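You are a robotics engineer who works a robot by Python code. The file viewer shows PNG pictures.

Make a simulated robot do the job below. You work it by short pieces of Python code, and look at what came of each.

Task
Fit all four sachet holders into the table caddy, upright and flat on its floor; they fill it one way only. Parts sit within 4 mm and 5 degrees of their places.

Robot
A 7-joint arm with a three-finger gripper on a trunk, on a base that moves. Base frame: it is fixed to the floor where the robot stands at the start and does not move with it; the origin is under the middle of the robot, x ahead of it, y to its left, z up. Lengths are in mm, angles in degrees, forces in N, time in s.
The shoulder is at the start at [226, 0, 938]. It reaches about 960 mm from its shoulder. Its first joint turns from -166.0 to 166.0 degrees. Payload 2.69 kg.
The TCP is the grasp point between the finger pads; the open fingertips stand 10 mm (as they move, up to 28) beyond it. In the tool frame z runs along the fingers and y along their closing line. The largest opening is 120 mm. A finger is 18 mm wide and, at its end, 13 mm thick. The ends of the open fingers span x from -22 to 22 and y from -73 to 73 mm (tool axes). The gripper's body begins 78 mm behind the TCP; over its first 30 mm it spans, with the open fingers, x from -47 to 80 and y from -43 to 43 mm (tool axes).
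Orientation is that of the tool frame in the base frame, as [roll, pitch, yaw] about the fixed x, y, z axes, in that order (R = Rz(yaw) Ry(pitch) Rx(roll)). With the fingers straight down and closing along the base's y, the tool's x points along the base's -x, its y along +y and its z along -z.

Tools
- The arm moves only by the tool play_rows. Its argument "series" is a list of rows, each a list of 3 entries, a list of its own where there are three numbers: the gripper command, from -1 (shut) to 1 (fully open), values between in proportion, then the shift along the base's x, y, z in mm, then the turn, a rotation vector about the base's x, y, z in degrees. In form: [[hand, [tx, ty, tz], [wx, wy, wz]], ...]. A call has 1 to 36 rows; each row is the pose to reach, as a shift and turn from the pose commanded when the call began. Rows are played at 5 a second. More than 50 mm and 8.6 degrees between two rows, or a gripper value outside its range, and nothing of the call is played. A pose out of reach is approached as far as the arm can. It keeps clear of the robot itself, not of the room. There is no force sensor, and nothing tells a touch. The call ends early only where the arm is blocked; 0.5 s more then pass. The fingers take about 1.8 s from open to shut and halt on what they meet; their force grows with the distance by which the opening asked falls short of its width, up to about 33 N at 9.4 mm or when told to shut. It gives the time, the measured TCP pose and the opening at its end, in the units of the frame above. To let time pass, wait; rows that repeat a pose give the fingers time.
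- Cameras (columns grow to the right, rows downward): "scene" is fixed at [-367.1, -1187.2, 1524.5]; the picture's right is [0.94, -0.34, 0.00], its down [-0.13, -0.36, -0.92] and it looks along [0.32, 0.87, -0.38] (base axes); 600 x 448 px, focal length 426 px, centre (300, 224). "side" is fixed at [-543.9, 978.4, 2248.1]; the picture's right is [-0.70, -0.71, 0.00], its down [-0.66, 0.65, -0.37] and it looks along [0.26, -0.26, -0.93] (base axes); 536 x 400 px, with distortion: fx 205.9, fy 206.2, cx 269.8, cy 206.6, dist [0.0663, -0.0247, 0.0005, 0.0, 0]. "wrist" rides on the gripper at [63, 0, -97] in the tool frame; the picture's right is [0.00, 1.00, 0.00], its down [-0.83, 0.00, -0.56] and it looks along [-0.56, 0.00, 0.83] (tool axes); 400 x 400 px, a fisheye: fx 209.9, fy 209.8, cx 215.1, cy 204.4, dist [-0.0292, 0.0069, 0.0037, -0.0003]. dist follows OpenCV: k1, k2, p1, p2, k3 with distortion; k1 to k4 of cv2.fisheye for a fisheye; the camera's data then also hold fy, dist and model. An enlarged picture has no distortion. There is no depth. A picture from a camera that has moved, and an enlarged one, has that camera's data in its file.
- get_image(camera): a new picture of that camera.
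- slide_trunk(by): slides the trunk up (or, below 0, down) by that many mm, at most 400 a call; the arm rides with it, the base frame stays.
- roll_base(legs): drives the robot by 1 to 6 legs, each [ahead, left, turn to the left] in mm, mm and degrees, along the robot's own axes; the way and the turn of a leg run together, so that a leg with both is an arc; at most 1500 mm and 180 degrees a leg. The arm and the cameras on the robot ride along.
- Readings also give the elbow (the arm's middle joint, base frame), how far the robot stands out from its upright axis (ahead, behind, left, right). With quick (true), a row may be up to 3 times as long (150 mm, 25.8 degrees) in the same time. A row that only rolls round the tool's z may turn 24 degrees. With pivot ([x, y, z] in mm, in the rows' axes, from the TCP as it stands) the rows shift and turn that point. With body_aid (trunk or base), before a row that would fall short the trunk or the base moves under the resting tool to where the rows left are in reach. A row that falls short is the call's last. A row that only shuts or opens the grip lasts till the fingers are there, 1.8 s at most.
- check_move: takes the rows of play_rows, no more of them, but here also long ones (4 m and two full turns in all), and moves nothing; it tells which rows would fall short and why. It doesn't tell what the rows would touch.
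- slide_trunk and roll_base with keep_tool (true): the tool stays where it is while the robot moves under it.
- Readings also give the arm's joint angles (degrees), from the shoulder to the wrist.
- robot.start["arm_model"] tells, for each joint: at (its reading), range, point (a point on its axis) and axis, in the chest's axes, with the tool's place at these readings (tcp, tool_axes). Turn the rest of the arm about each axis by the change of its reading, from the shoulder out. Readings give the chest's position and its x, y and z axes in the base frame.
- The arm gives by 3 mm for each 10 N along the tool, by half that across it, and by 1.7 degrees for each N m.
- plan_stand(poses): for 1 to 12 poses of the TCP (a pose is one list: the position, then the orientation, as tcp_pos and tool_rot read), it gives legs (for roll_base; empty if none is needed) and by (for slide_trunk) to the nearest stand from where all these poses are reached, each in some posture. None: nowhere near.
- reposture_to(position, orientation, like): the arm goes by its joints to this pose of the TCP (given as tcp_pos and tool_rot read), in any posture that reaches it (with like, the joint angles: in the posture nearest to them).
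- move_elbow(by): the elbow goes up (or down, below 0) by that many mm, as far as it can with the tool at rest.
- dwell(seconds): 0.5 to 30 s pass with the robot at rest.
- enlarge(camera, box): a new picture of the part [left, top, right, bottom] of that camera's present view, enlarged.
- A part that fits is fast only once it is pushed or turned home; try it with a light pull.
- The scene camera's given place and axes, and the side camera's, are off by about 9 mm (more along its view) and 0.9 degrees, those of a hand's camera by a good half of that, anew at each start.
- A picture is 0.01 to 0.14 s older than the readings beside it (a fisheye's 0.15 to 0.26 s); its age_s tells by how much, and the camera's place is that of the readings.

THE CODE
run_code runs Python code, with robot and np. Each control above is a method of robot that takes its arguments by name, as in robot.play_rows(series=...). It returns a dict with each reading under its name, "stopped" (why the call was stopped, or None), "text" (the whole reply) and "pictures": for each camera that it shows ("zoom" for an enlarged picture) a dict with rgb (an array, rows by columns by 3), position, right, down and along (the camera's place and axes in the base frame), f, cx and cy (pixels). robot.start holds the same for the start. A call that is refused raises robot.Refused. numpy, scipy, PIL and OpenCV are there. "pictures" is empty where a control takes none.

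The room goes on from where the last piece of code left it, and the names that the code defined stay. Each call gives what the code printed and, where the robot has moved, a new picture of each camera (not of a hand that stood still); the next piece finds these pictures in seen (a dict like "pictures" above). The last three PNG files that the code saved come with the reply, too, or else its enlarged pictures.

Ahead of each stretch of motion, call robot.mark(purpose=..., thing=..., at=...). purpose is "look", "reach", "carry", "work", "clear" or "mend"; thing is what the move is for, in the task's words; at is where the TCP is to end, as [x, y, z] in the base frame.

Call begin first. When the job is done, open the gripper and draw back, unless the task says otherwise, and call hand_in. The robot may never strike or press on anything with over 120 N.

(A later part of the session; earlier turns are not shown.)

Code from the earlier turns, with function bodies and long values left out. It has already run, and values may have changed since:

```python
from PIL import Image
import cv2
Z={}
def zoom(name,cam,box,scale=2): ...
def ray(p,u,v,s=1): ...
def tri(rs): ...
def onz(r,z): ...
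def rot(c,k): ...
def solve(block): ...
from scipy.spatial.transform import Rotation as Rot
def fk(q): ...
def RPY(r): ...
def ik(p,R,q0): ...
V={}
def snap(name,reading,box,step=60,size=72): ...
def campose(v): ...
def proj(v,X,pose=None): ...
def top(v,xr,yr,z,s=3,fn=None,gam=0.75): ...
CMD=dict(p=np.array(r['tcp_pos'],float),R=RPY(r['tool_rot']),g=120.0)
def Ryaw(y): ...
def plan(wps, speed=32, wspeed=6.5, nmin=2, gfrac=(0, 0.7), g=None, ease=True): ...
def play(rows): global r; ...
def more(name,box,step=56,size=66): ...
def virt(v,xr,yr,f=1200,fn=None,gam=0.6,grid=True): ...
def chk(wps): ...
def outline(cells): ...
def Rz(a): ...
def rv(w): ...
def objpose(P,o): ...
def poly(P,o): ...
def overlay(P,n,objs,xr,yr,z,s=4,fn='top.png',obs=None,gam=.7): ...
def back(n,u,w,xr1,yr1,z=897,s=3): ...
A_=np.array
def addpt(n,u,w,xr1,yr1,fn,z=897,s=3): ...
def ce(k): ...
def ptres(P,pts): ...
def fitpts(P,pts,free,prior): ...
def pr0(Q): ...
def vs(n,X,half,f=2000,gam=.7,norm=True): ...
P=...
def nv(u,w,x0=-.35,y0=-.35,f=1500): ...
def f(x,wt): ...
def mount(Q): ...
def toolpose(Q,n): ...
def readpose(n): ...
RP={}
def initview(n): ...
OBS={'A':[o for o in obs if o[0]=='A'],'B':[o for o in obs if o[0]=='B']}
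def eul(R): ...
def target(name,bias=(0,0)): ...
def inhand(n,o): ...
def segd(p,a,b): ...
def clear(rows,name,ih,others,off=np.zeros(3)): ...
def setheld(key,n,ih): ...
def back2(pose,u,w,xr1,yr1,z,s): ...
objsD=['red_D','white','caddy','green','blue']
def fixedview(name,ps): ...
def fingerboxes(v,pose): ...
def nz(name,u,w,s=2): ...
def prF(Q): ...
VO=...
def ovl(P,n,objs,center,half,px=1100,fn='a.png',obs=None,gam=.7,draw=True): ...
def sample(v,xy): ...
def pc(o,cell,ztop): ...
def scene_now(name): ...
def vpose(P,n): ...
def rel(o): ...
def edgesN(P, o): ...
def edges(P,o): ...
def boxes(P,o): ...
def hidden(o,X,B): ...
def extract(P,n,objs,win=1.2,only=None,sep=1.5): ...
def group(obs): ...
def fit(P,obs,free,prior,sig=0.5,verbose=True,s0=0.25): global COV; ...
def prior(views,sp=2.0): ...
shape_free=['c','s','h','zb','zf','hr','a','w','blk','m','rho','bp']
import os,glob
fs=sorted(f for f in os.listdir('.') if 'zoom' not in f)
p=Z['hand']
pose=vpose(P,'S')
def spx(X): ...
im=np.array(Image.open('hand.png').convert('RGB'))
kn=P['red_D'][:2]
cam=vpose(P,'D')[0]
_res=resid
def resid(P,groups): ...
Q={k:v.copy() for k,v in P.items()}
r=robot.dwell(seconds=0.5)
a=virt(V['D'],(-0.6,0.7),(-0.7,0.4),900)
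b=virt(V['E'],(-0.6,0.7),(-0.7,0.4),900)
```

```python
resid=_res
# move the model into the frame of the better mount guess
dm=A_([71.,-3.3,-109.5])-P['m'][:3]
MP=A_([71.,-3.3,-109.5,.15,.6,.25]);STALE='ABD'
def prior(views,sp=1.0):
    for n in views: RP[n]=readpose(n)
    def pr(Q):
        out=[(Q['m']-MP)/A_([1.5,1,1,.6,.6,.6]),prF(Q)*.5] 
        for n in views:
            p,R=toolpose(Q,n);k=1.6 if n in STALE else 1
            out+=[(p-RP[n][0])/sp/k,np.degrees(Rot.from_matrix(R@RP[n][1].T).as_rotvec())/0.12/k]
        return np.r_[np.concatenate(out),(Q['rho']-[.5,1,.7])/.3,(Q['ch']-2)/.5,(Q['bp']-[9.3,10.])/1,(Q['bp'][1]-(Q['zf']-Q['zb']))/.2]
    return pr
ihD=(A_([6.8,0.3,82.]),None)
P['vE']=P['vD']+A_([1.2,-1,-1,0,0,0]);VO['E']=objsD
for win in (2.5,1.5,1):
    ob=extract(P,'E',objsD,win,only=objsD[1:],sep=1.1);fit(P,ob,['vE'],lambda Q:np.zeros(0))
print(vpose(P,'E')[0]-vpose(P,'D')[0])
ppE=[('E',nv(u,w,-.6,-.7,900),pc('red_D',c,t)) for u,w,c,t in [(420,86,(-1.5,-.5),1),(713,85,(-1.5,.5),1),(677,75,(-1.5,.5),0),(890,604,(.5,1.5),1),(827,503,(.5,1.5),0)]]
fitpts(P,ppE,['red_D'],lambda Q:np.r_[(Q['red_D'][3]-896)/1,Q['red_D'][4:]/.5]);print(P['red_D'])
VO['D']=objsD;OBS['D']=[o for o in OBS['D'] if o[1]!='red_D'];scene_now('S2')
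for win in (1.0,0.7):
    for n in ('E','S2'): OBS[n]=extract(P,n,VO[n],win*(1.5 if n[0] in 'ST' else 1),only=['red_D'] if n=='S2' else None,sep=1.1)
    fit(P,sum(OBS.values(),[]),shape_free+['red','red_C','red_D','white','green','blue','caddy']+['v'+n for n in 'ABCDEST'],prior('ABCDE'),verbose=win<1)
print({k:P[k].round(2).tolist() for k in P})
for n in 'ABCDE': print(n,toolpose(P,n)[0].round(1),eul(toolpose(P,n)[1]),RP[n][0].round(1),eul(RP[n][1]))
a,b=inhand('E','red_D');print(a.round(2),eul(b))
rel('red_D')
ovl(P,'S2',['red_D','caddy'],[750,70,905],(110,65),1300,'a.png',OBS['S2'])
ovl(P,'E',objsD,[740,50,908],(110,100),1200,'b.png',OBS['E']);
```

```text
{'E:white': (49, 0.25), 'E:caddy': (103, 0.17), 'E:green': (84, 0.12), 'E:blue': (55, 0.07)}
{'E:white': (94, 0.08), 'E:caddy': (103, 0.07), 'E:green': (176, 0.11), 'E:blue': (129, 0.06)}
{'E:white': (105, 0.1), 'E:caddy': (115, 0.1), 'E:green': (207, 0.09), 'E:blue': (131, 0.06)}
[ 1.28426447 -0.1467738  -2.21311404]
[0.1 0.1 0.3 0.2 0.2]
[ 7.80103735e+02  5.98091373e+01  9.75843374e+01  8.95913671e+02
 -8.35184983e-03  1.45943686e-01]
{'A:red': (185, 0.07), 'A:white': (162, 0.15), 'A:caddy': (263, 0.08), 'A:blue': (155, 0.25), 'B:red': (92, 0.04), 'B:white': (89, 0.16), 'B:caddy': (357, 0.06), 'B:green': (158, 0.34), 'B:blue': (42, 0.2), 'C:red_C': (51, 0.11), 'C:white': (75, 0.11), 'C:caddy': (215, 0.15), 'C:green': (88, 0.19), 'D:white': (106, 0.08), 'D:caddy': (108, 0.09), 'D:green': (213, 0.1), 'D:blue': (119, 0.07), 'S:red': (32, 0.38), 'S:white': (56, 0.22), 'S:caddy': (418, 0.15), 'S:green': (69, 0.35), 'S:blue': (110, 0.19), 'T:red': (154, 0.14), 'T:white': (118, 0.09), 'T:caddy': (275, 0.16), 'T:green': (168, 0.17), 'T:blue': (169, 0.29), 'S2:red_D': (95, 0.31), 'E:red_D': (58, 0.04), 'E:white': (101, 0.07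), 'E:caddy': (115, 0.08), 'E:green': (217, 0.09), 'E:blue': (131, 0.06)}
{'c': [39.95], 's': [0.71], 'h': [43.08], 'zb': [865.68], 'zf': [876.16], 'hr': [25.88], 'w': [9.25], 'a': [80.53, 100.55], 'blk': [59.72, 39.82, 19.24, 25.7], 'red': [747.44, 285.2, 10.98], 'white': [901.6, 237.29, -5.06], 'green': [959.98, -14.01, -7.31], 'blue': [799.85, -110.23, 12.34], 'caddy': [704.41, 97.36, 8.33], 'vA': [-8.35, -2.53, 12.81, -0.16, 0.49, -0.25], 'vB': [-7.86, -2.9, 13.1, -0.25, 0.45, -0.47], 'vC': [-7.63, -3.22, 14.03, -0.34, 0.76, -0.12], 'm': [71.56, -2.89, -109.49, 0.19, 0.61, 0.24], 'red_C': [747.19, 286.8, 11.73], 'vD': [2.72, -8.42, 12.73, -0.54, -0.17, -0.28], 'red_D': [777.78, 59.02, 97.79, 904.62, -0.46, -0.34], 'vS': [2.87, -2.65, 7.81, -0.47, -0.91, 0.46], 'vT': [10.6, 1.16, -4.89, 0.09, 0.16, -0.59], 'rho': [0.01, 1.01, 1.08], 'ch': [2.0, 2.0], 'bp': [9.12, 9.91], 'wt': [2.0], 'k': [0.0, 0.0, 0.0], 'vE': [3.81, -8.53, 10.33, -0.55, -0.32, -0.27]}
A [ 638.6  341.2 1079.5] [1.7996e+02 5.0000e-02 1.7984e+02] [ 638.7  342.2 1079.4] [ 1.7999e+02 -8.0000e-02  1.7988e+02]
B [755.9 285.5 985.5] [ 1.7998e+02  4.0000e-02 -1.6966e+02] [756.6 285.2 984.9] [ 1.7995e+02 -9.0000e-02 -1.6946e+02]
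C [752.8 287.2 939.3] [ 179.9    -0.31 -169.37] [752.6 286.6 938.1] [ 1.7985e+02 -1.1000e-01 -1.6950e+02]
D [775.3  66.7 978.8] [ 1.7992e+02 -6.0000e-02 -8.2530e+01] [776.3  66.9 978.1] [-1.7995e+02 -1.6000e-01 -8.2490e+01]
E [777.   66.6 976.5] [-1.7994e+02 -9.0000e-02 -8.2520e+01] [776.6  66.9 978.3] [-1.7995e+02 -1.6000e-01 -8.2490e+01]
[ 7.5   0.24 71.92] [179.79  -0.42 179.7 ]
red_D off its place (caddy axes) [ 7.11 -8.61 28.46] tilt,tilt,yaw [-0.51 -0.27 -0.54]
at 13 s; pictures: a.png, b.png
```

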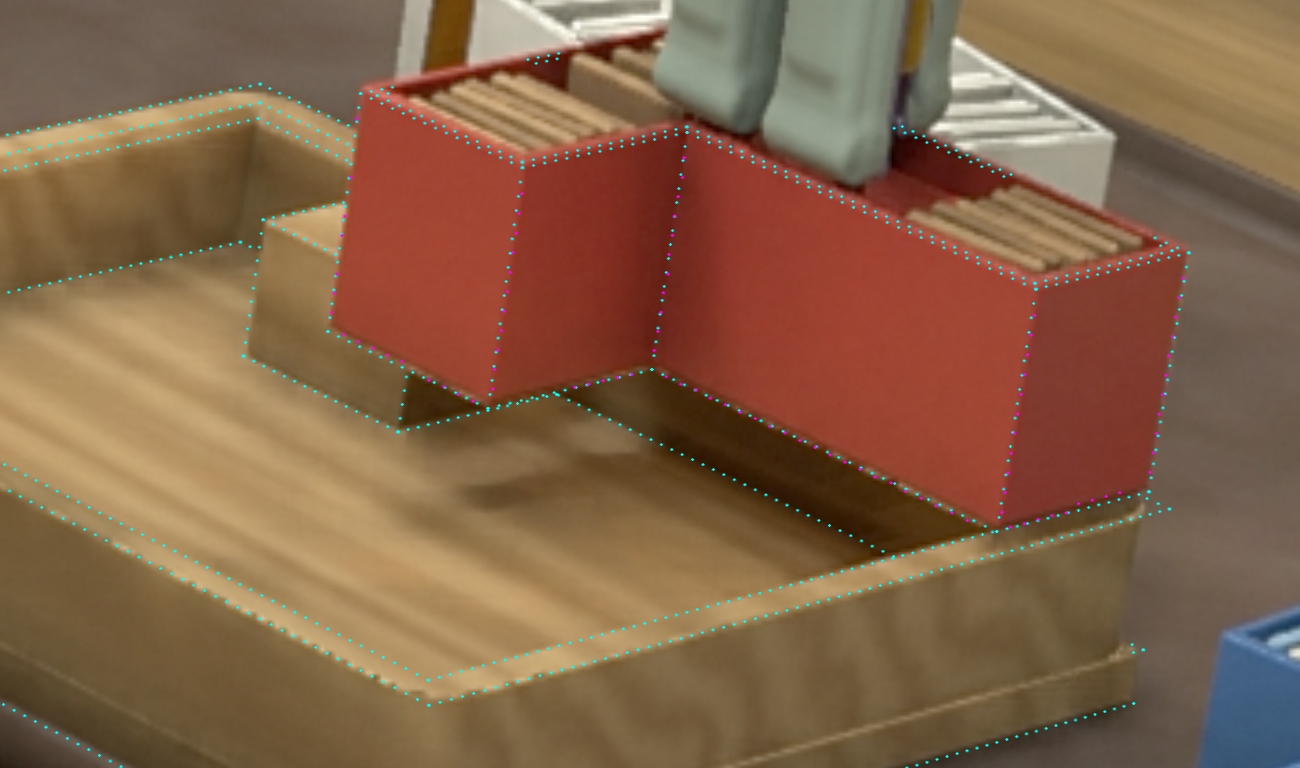

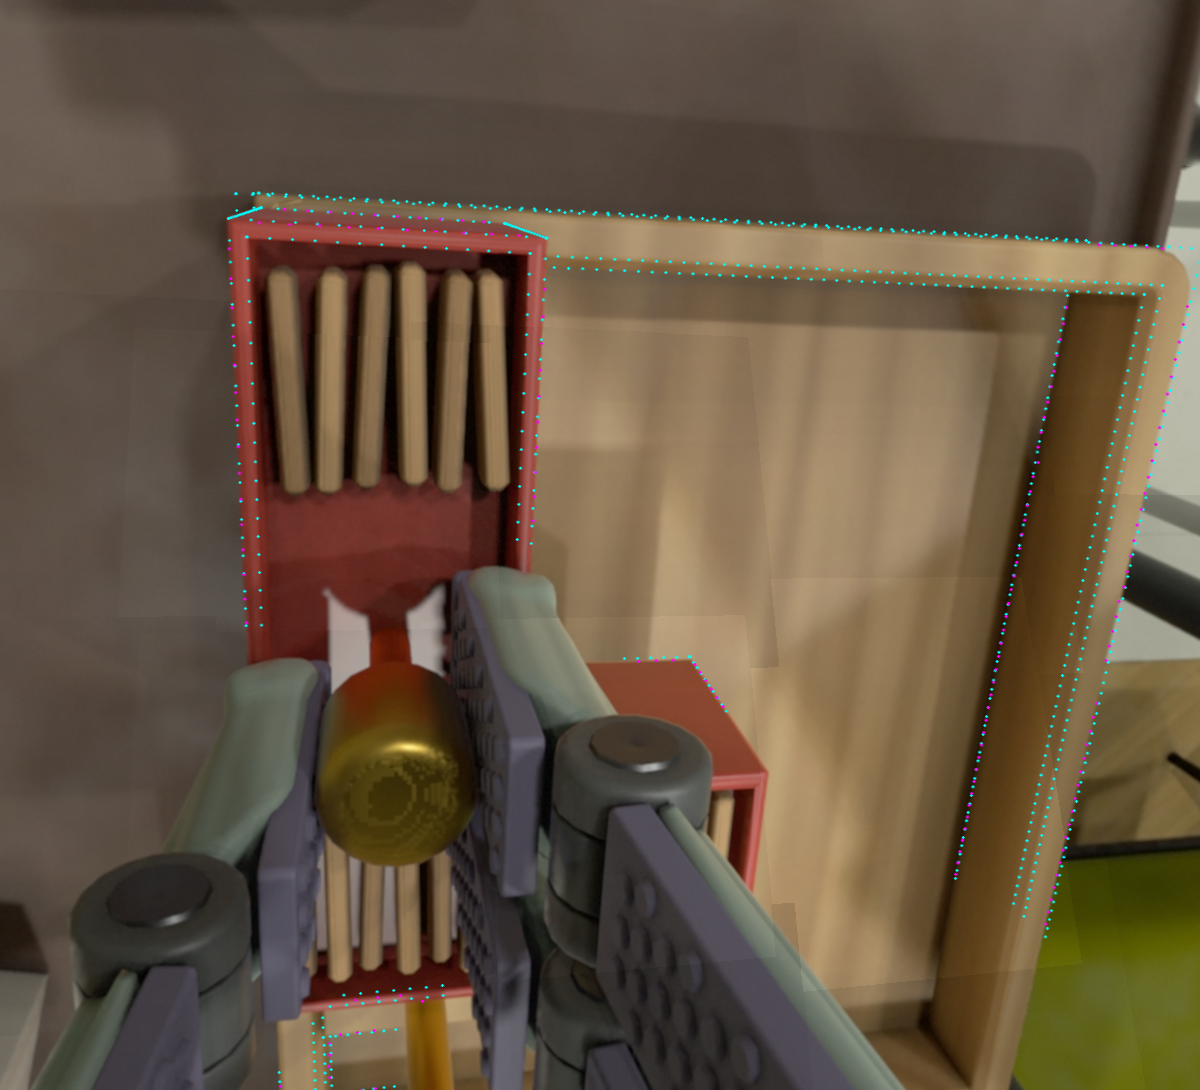

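```python
def goal(key,height,bias=(0,0),dyaw=0,tiltk=0.7):
    name=key.split('_')[0];tp,ty=target(name,bias);t,Ro=objpose(P,key)
    w=Rot.from_matrix(Rz(ty+dyaw)@Ro.T).as_rotvec();w[:2]*=tiltk;dR=Rot.from_rotvec(w).as_matrix()
    p,_=toolpose(P,CUR);pn=tp+[0,0,height]+dR@(p-t)
    return CMD['p']+pn-p,dR@CMD['R']
def look(n,objs,held=None,ih=None,box=[20,0,395,290],scene=True,wins=(2.5,1.5,0.9),free=[],dwell=True):
    global r,CUR
    if dwell: r=robot.dwell(seconds=0.5)
    snap(n,r,box,step=58,size=68);initview(n);CUR=n
    stat=[o for o in objs if o!=held];VO[n]=objs
    for win in wins:
        if held: setheld(held,n,ih)
        ob=extract(P,n,objs,win,only=stat,sep=1.1);fit(P,ob,['v'+n]+free,prior([n]),verbose=False)
    if held:
        setheld(held,n,ih);h0=P[held].copy()
        if scene: scene_now('S'+n);VO['S'+n]=objs
        pv=prior([n]);pr=lambda Q:np.r_[pv(Q),(Q[held]-h0)/A_([2,2,1,1,.7,.7])]
        for win in (1.0,.7):
            ob=extract(P,n,objs,win,sep=1.1);OBS[n]=ob
            if scene: OBS['S'+n]=extract(P,'S'+n,objs,win*1.5,only=[held],sep=1.1);ob=ob+OBS['S'+n]
            fit(P,ob,['v'+n,held]+free,pr,verbose=win<1)
        a,b=inhand(n,held);print('in hand',a.round(2),eul(b),'sd',COV[held]);rel(held)
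    else:
        OBS[n]=extract(P,n,objs,.7,sep=1.1);fit(P,OBS[n],['v'+n]+free,prior([n]))
    print('tool',toolpose(P,n)[0].round(2),eul(toolpose(P,n)[1]),'read',RP[n][0].round(1),'cmd',CMD['p'].round(2),eul(CMD['R']))
CUR='E';ih=inhand('E','red_D')
g=goal('red_D',28.3,(0.5,-0.2));print(g[0],eul(g[1]))
robot.mark(purpose='carry',thing='red sachet holder',at=(g[0]-[0,0,29]).round(0).tolist())
play(plan([g],speed=6,nmin=3))
look('F',['red_F','white','caddy','green','blue'],'red_F',ih)
ovl(P,'SF',['red_F','caddy'],[750,70,905],(110,65),1100,'a.png',OBS['SF'])
ovl(P,'F',VO['F'],[740,50,908],(110,100),1000,'b.png',OBS['F']);
```

```text
[769.32084203  74.22015327 978.38567466] [179.81   0.35 -81.76]
n 3 stopped None t 13.6 
cmd [769.3  74.2 978.4] [179.81   0.35 -81.76] 
meas [769.9, 74.2, 978.3] [179.9, 0.6, -81.9] gap 17.2 
q [-74.4, 112.3, 72.1, 115.6, -117.5, -95.8, -144.2] chest [278.5, -0.2, 1017.1]
{'F:red_F': (58, 0.07), 'F:white': (109, 0.05), 'F:caddy': (165, 0.08), 'F:green': (217, 0.08), 'F:blue': (121, 0.09), 'SF:red_F': (97, 0.18)}
in hand [ 7.61  0.26 71.98] [179.88  -0.43 179.77] sd [0.2  0.14 0.15 0.19 0.22 0.32]
red_F off its place (caddy axes) [ 1.05 -0.11 28.65] tilt,tilt,yaw [ 0.26 -0.04 -0.05]
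tool [769.96  73.28 976.87] [179.92   0.69 -81.94] read [769.3  73.2 978. ] cmd [769.32  74.22 978.39] [179.81   0.35 -81.76]
at 14 s; pictures: scene, wrist, side, a.png, b.png
```

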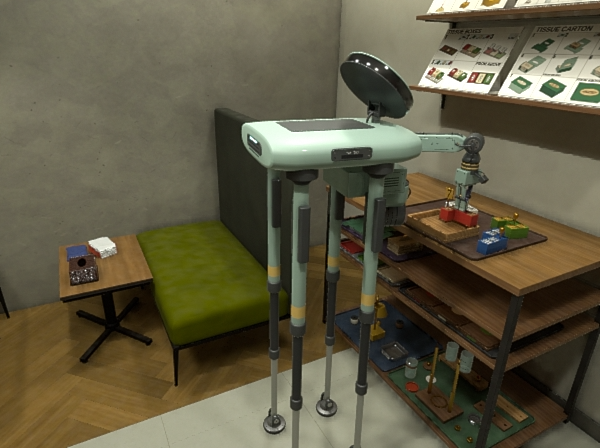

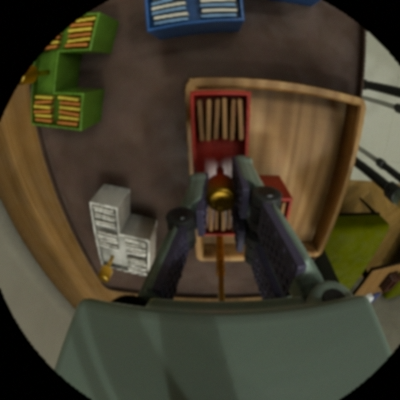

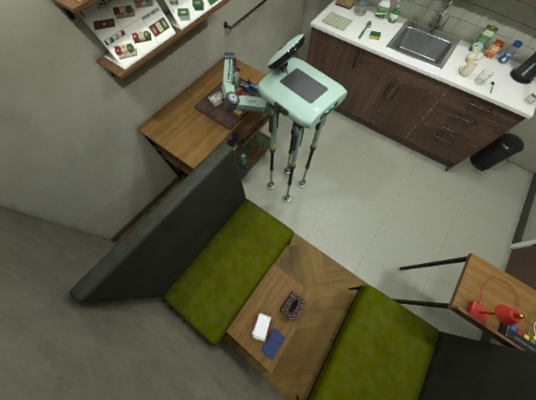

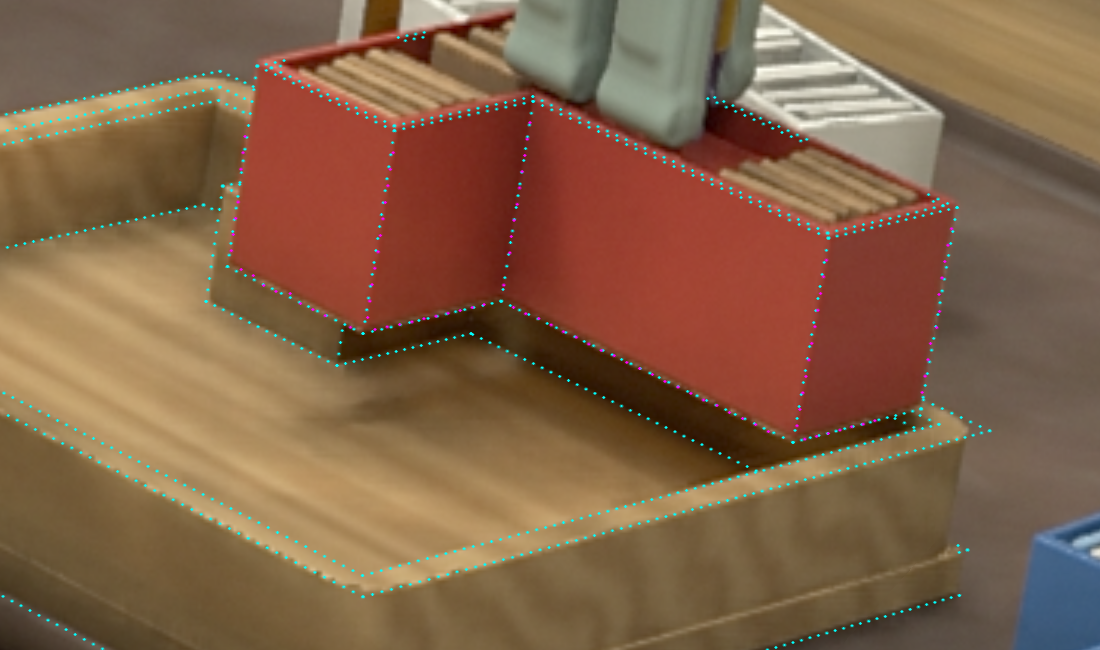

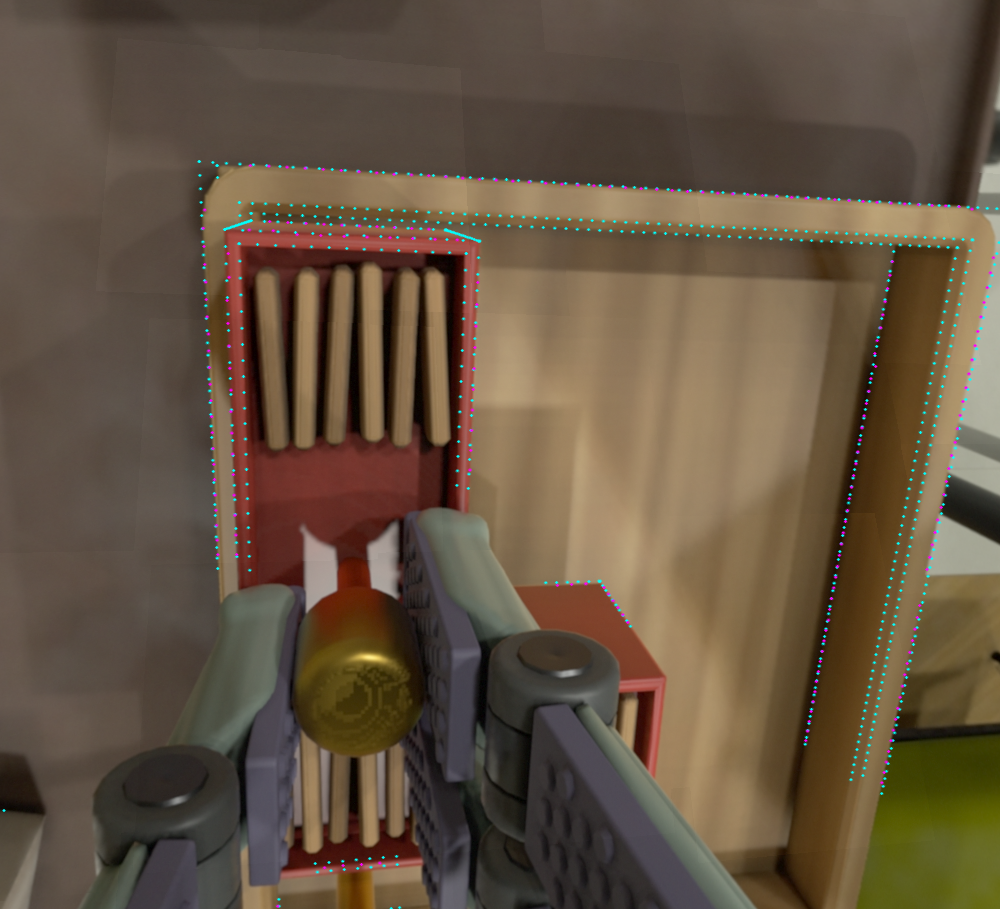

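```python
ih=inhand('F','red_F')
g=goal('red_F',-0.3,(0.5,-0.2),tiltk=0);print(g[0],eul(g[1]))
mid=(A_([g[0][0],g[0][1],CMD['p'][2]-5]),g[1])
play(plan([mid,g],speed=6))
look('G',['red_G','white','caddy','green','blue'],'red_G',ih)
ovl(P,'SG',['red_G','caddy'],[750,70,895],(110,65),1100,'a.png',OBS['SG'])
ovl(P,'G',VO['G'],[740,50,900],(110,100),1000,'b.png',OBS['G']);
```

```text
[768.7883453   74.04722717 949.43812392] [179.81   0.35 -81.71]
n 7 stopped None t 16.0 
cmd [768.8  74.  949.4] [179.81   0.35 -81.71] 
meas [769.1, 73.2, 949.8] [179.9, 0.6, -81.9] gap 17.2 
q [-74.5, 111.0, 75.0, 117.9, -115.2, -93.1, -144.9] chest [277.3, -0.6, 1016.7]
{'G:red_G': (33, 0.03), 'G:white': (105, 0.05), 'G:caddy': (182, 0.06), 'G:green': (190, 0.11), 'G:blue': (98, 0.12), 'SG:red_G': (69, 0.11)}
in hand [ 7.86  0.24 71.36] [179.75  -0.39 179.7 ] sd [0.2  0.21 0.16 0.22 0.31 0.31]
red_G off its place (caddy axes) [ 0.59 -0.74  1.01] tilt,tilt,yaw [ 0.26 -0.12  0.02]
tool [769.6   72.92 948.62] [179.87   0.64 -81.95] read [768.9  72.7 949.2] cmd [768.79  74.05 949.44] [179.81   0.35 -81.71]
at 16 s; pictures: scene, wrist, side, a.png, b.png
```

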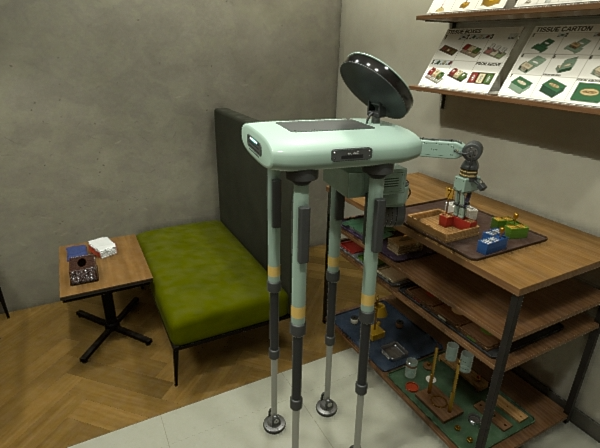

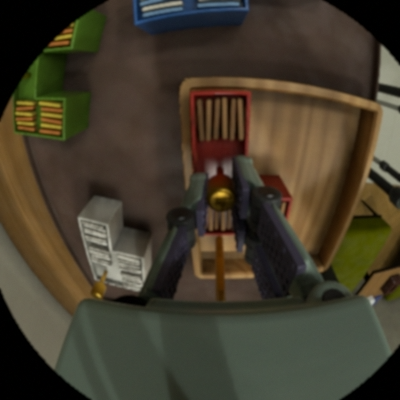

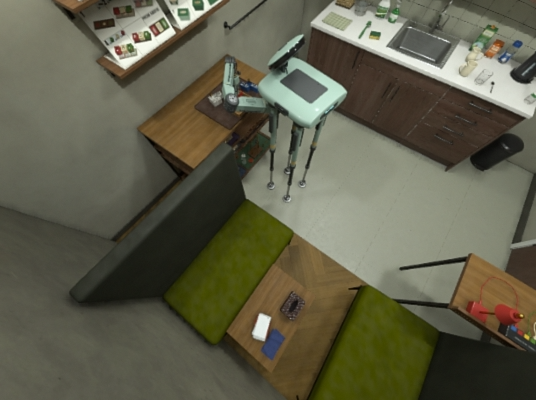

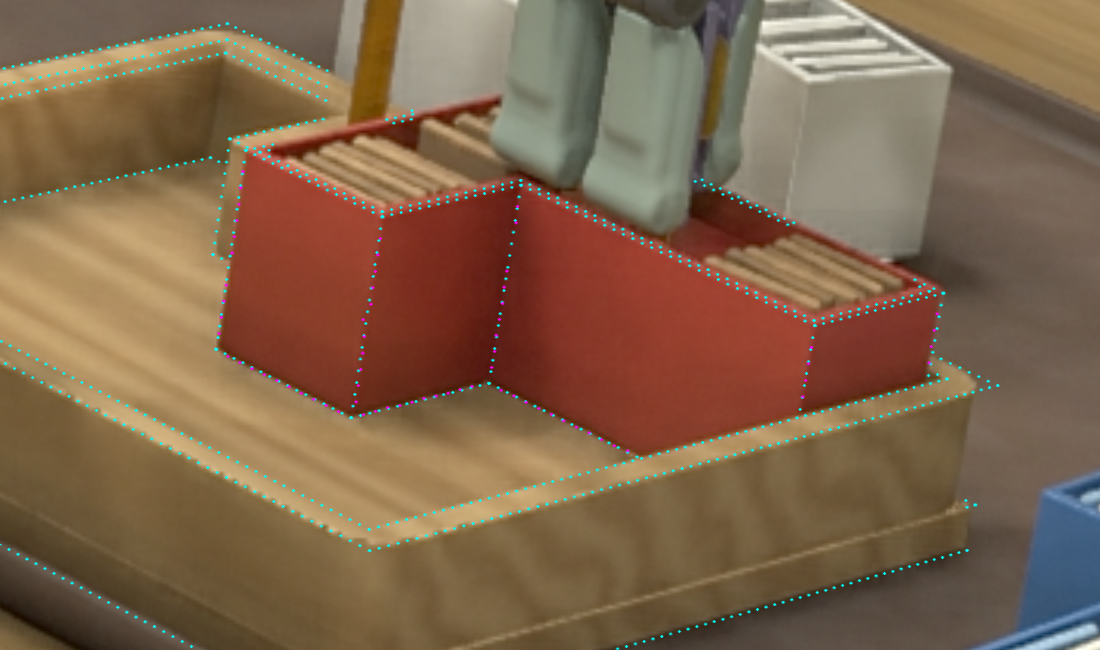

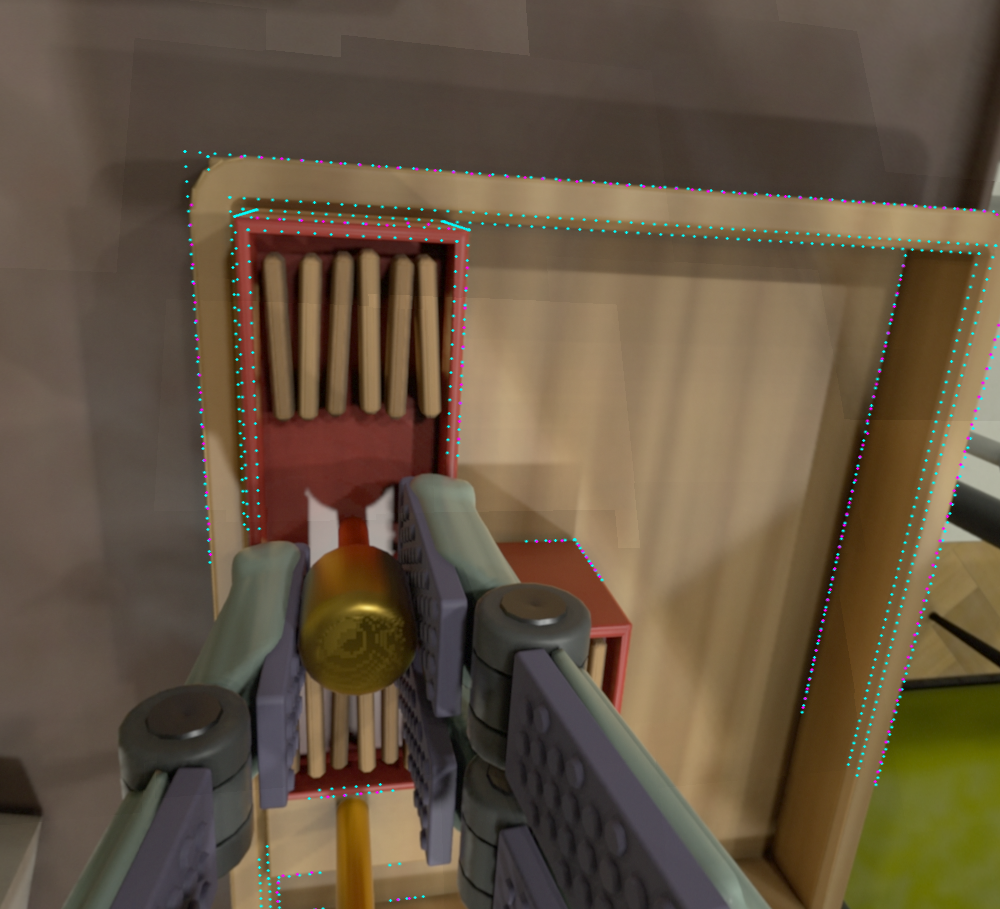

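```python
off=A_([0.5,1.3,1.0])
P['red']=P['red_G'].copy();P['red'][3:]=[P['zf'][0],0,0]
robot.mark(purpose='clear',thing='red sachet holder',at=[771,74,1000])
rows=[[44/60-1,[0,0,-0.4],[0,0,0]],[44/60-1,[0,0,-0.4],[0,0,0]],[44/60-1,[0,0,-0.4],[0,0,0]]]
play(rows)
w=P['white'];G=A_([w[0],w[1],P['zb'][0]+75.5])+off;gy=180+w[2]
up=([CMD['p'][0]+1,CMD['p'][1],985],CMD['R'])
rows=plan([up,([800,82,1003],266),([865,150,1005],222),([G[0]-3,G[1]-8,995],gy+4),([G[0],G[1],970],gy),(G,gy)],speed=34,wspeed=7.5,g=42)
t,R=objpose(P,'caddy');plate=[(t+R@A_([60,40+s,0]))[:2] for s in(-21,21)]
for row in rows:
    p=CMD['p']+row[1];print(p.round(0),round(eul(rv(row[2])@CMD['R'])[2]%360),round(segd(p[:2],*plate)))
print(robot.check_move(series=rows)['text'])
```

```text
n 3 stopped None t 17.6 
cmd [768.8  74.  949. ] [179.81   0.35 -81.71] 
meas [769.1, 73.1, 949.3] [179.9, 0.6, -81.9] gap 44.0 
q [-74.5, 110.9, 75.1, 117.9, -115.2, -93.2, -145.0] chest [277.3, -0.7, 1016.6]
[769.  74. 966.] 278 51
[770.  74. 983.] 278 52
[776.  75. 994.] 276 52
[ 793.   80. 1002.] 269 56
[ 807.   85. 1003.] 263 60
[ 818.   93. 1004.] 256 66
[ 830.  103. 1004.] 249 72
[ 841.  115. 1005.] 242 80
[ 851.  129. 1005.] 234 90
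[ 860.  142. 1005.] 227 100
[ 868.  155. 1005.] 219 110
[ 875.  169. 1005.] 211 119
[ 881.  184. 1004.] 203 128
[ 887.  198. 1002.] 196 136
[ 892.  210. 1000.] 189 144
[896. 221. 998.] 184 151
[899. 230. 995.] 179 158
[902. 238. 975.] 175 164
[902. 239. 957.] 175 164
[902. 239. 942.] 175 164
every row is in reach
at 18 s; pictures: scene, wrist, side
```

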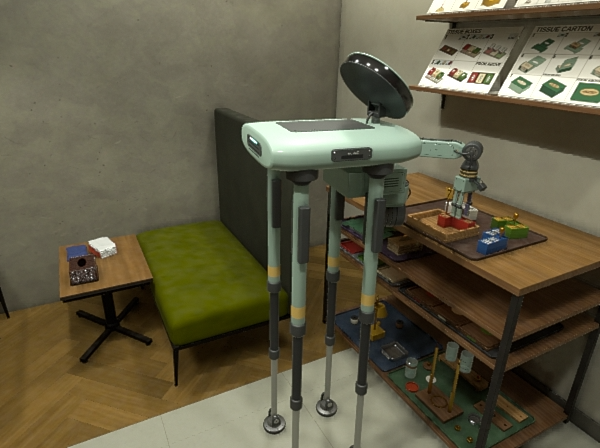

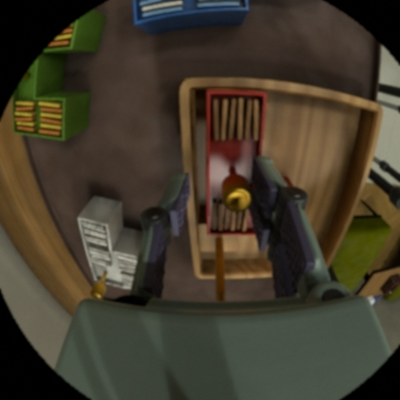

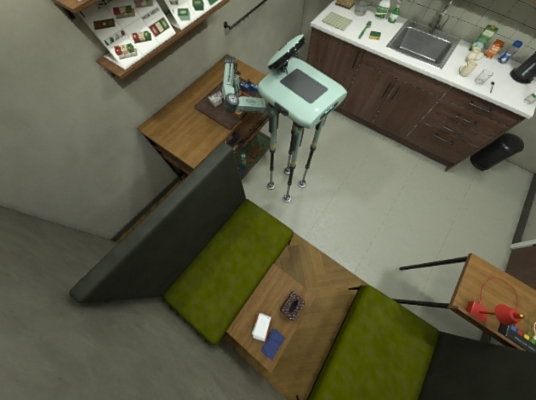

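```python
P['red_H']=P['red'].copy();t,R=objpose(P,'caddy');P['red_H'][:2]-=(R@A_([11.,0,0]))[:2]
r=robot.dwell(seconds=0.5);snap('H',r,[20,0,395,290],step=58,size=68);P['vH']=P['vG']+np.r_[V['G']['pos']-V['H']['pos'],0,0,0];CUR='H'
VO['H']=['red_H','white','caddy','green','blue'];scene_now('SH');VO['SH']=VO['H']
for win in (1.5,.8):
    ob=extract(P,'H',VO['H'],win,only=VO['H'][1:],sep=1.1);fit(P,ob,['vH'],prior(['H']))
virt(V['H'],(-0.5,0.6),(-0.7,0.4),950,'a.png')
ovl(P,'SH',['red_H','caddy'],[750,70,905],(80,55),1200,'b.png',draw=False);
ovl(P,'H',VO['H'],[740,50,900],(110,100),1000,'c.png',ob);
```

```text
{'H:white': (61, 0.14), 'H:caddy': (242, 0.1), 'H:green': (140, 0.14), 'H:blue': (94, 0.13)}
{'H:white': (100, 0.07), 'H:caddy': (244, 0.09), 'H:green': (188, 0.13), 'H:blue': (98, 0.11)}
at 18 s; pictures: scene, wrist, side, a.png, b.png, c.png
```

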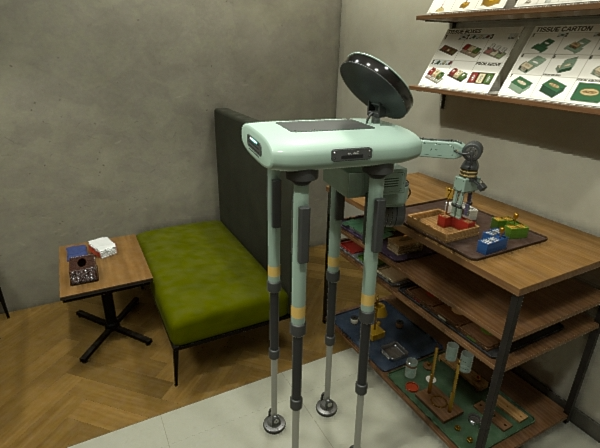

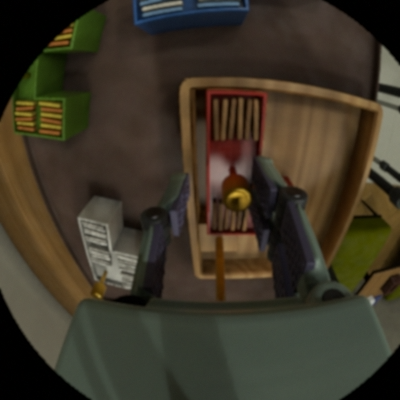

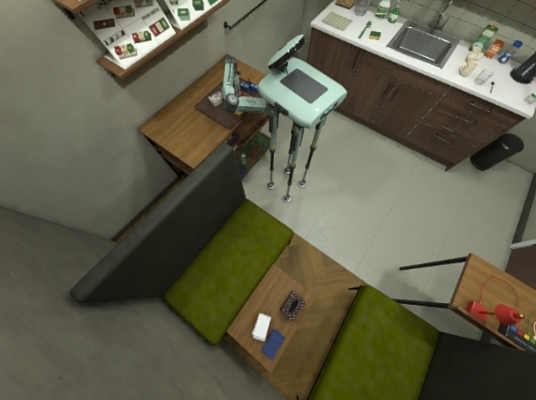

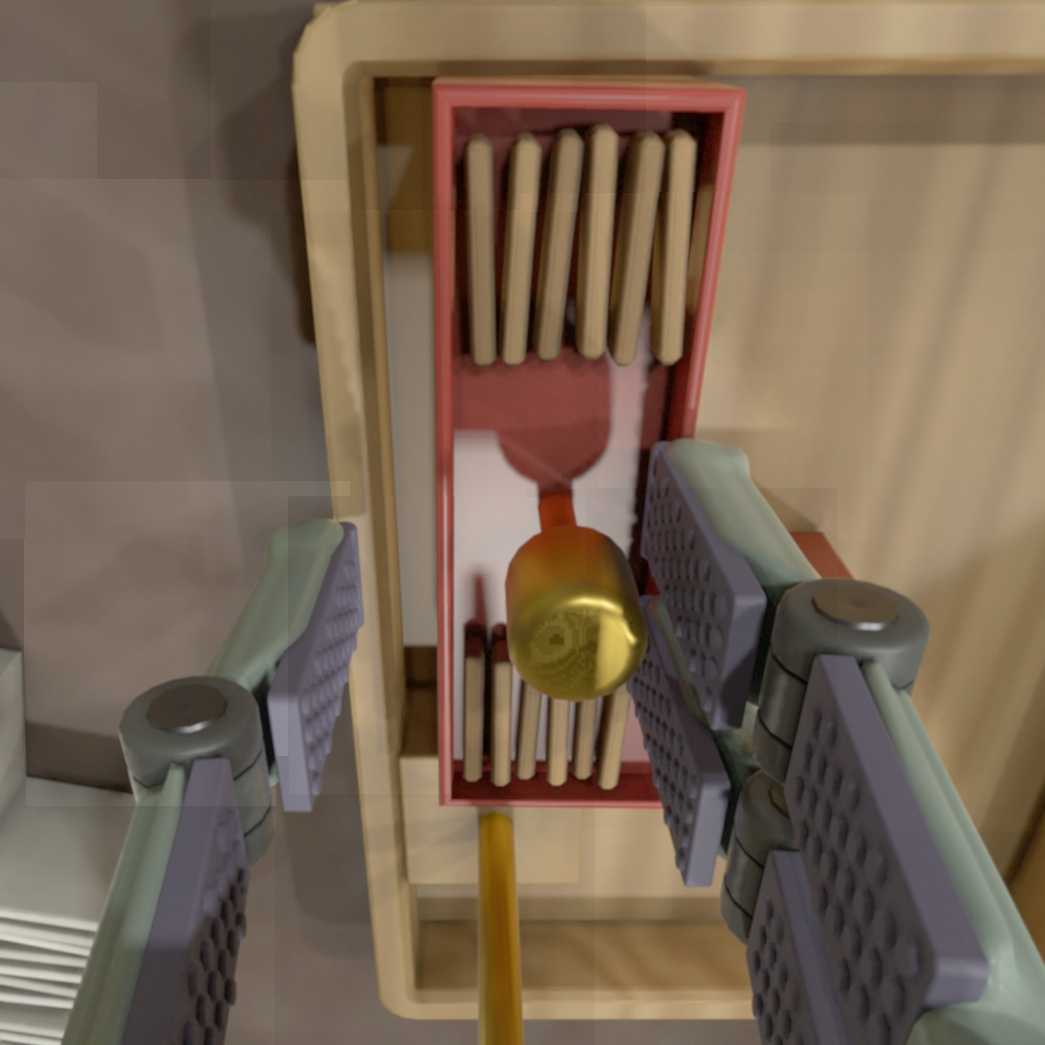

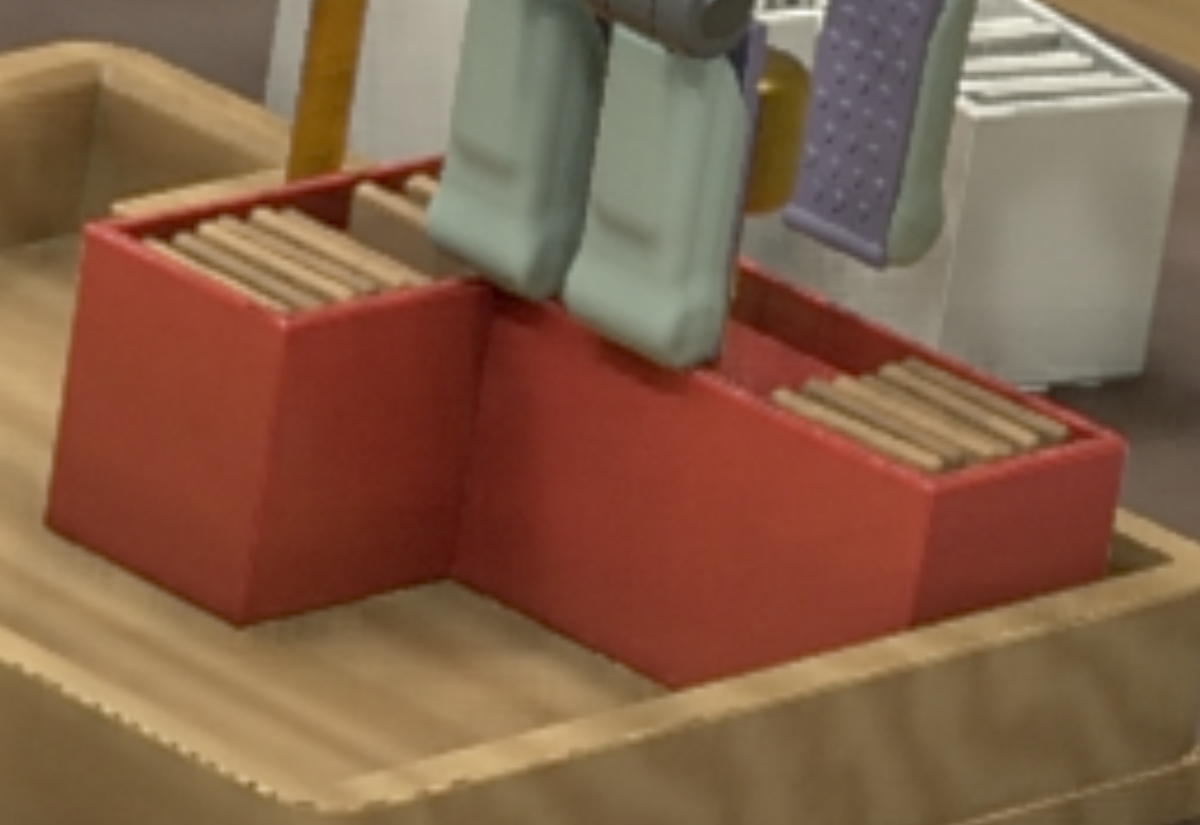

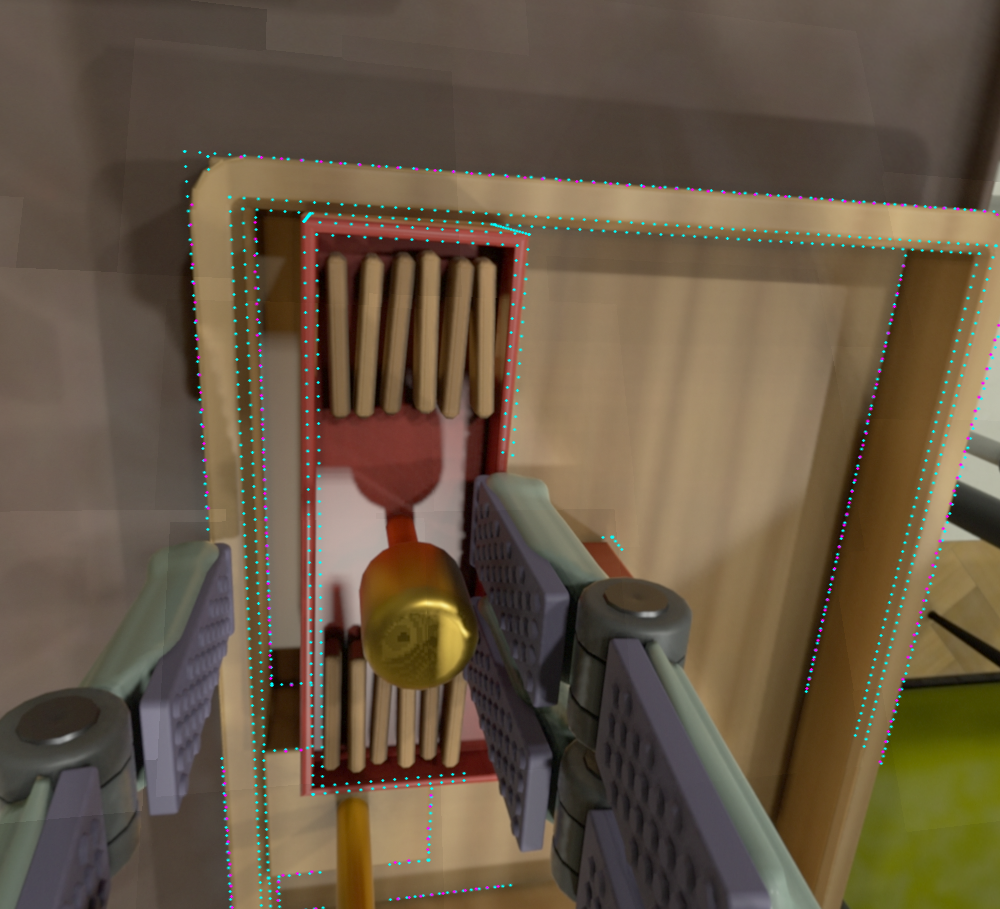

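```python
P['red_H'][:2]+=(R@A_([1.2,0,0]))[:2];h0=P['red_H'].copy()
for win in (1.5,.8):
    ob=extract(P,'H',VO['H'],win,sep=1.1)+extract(P,'SH',VO['H'],win*1.5,only=['red_H'],sep=1.1)
    pv=prior(['H']);fit(P,ob,['vH','red_H'],lambda Q:np.r_[pv(Q),(Q['red_H']-h0)/A_([3,3,2,1,.3,.3])])
rel('red_H');a,b=inhand('H','red_H');print(a)
p,_=toolpose(P,'H');d=A_([P['red_H'][0]-p[0],P['red_H'][1]-p[1],76.0-a[2]]);print(d)
robot.mark(purpose='mend',thing='red sachet holder',at=(CMD['p']+d).round(0).tolist())
g44=44/60-1
rows=[[g44,[0,0,d[2]*.7],[0,0,0]],[g44,[d[0]*.2,d[1]*.2,d[2]],[0,0,0]],[g44,[d[0]*.7,d[1]*.7,d[2]],[0,0,0]],[g44,d.tolist(),[0,0,0]],[-1,d.tolist(),[0,0,0]]]
play(rows)
ih=(A_([0,0,76.]),b)
look('I',['red_I','white','caddy','green','blue'],'red_I',ih)
ovl(P,'SI',['red_I','caddy'],[750,70,905],(80,55),1100,'a.png',OBS['SI'])
ovl(P,'I',VO['I'],[750,50,900],(80,90),900,'b.png',OBS['I']);
```

```text
{'H:red_H': (42, 0.41), 'H:white': (60, 0.13), 'H:caddy': (242, 0.09), 'H:green': (139, 0.13), 'H:blue': (94, 0.13), 'SH:red_H': (65, 0.17)}
{'H:red_H': (60, 0.16), 'H:white': (100, 0.07), 'H:caddy': (243, 0.09), 'H:green': (188, 0.13), 'H:blue': (98, 0.11), 'SH:red_H': (67, 0.13)}
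red_H off its place (caddy axes) [-9.51 -1.55  1.45] tilt,tilt,yaw [ 0.25  0.03 -0.3 ]
[ 8.69843813 10.32703416 70.52804483]
[-9.24842102 -9.27644848  5.47195517]
n 5 stopped None t 20.1 
cmd [759.5  64.8 954.5] [179.81   0.35 -81.71] 
meas [760.0, 63.4, 955.7] [179.9, 0.6, -81.9] gap 17.3 
q [-74.5, 111.5, 73.6, 119.4, -116.4, -93.3, -146.8] chest [277.3, -0.7, 1016.6]
{'I:red_I': (30, 0.11), 'I:white': (106, 0.08), 'I:caddy': (217, 0.07), 'I:green': (162, 0.14), 'I:blue': (114, 0.05), 'SI:red_I': (65, 0.14)}
in hand [-0.84 -0.08 77.54] [-179.79   -0.33 -179.44] sd [0.39 0.31 0.34 0.29 0.33 0.37]
red_I off its place (caddy axes) [-9.11 -0.29  0.59] tilt,tilt,yaw [ 0.3   0.23 -0.81]
tool [760.71  63.22 954.28] [179.98   0.63 -81.92] read [760.1  62.7 955.6] cmd [759.54  64.77 954.51] [179.81   0.35 -81.71]
at 21 s; pictures: scene, wrist, side, a.png, b.png
```

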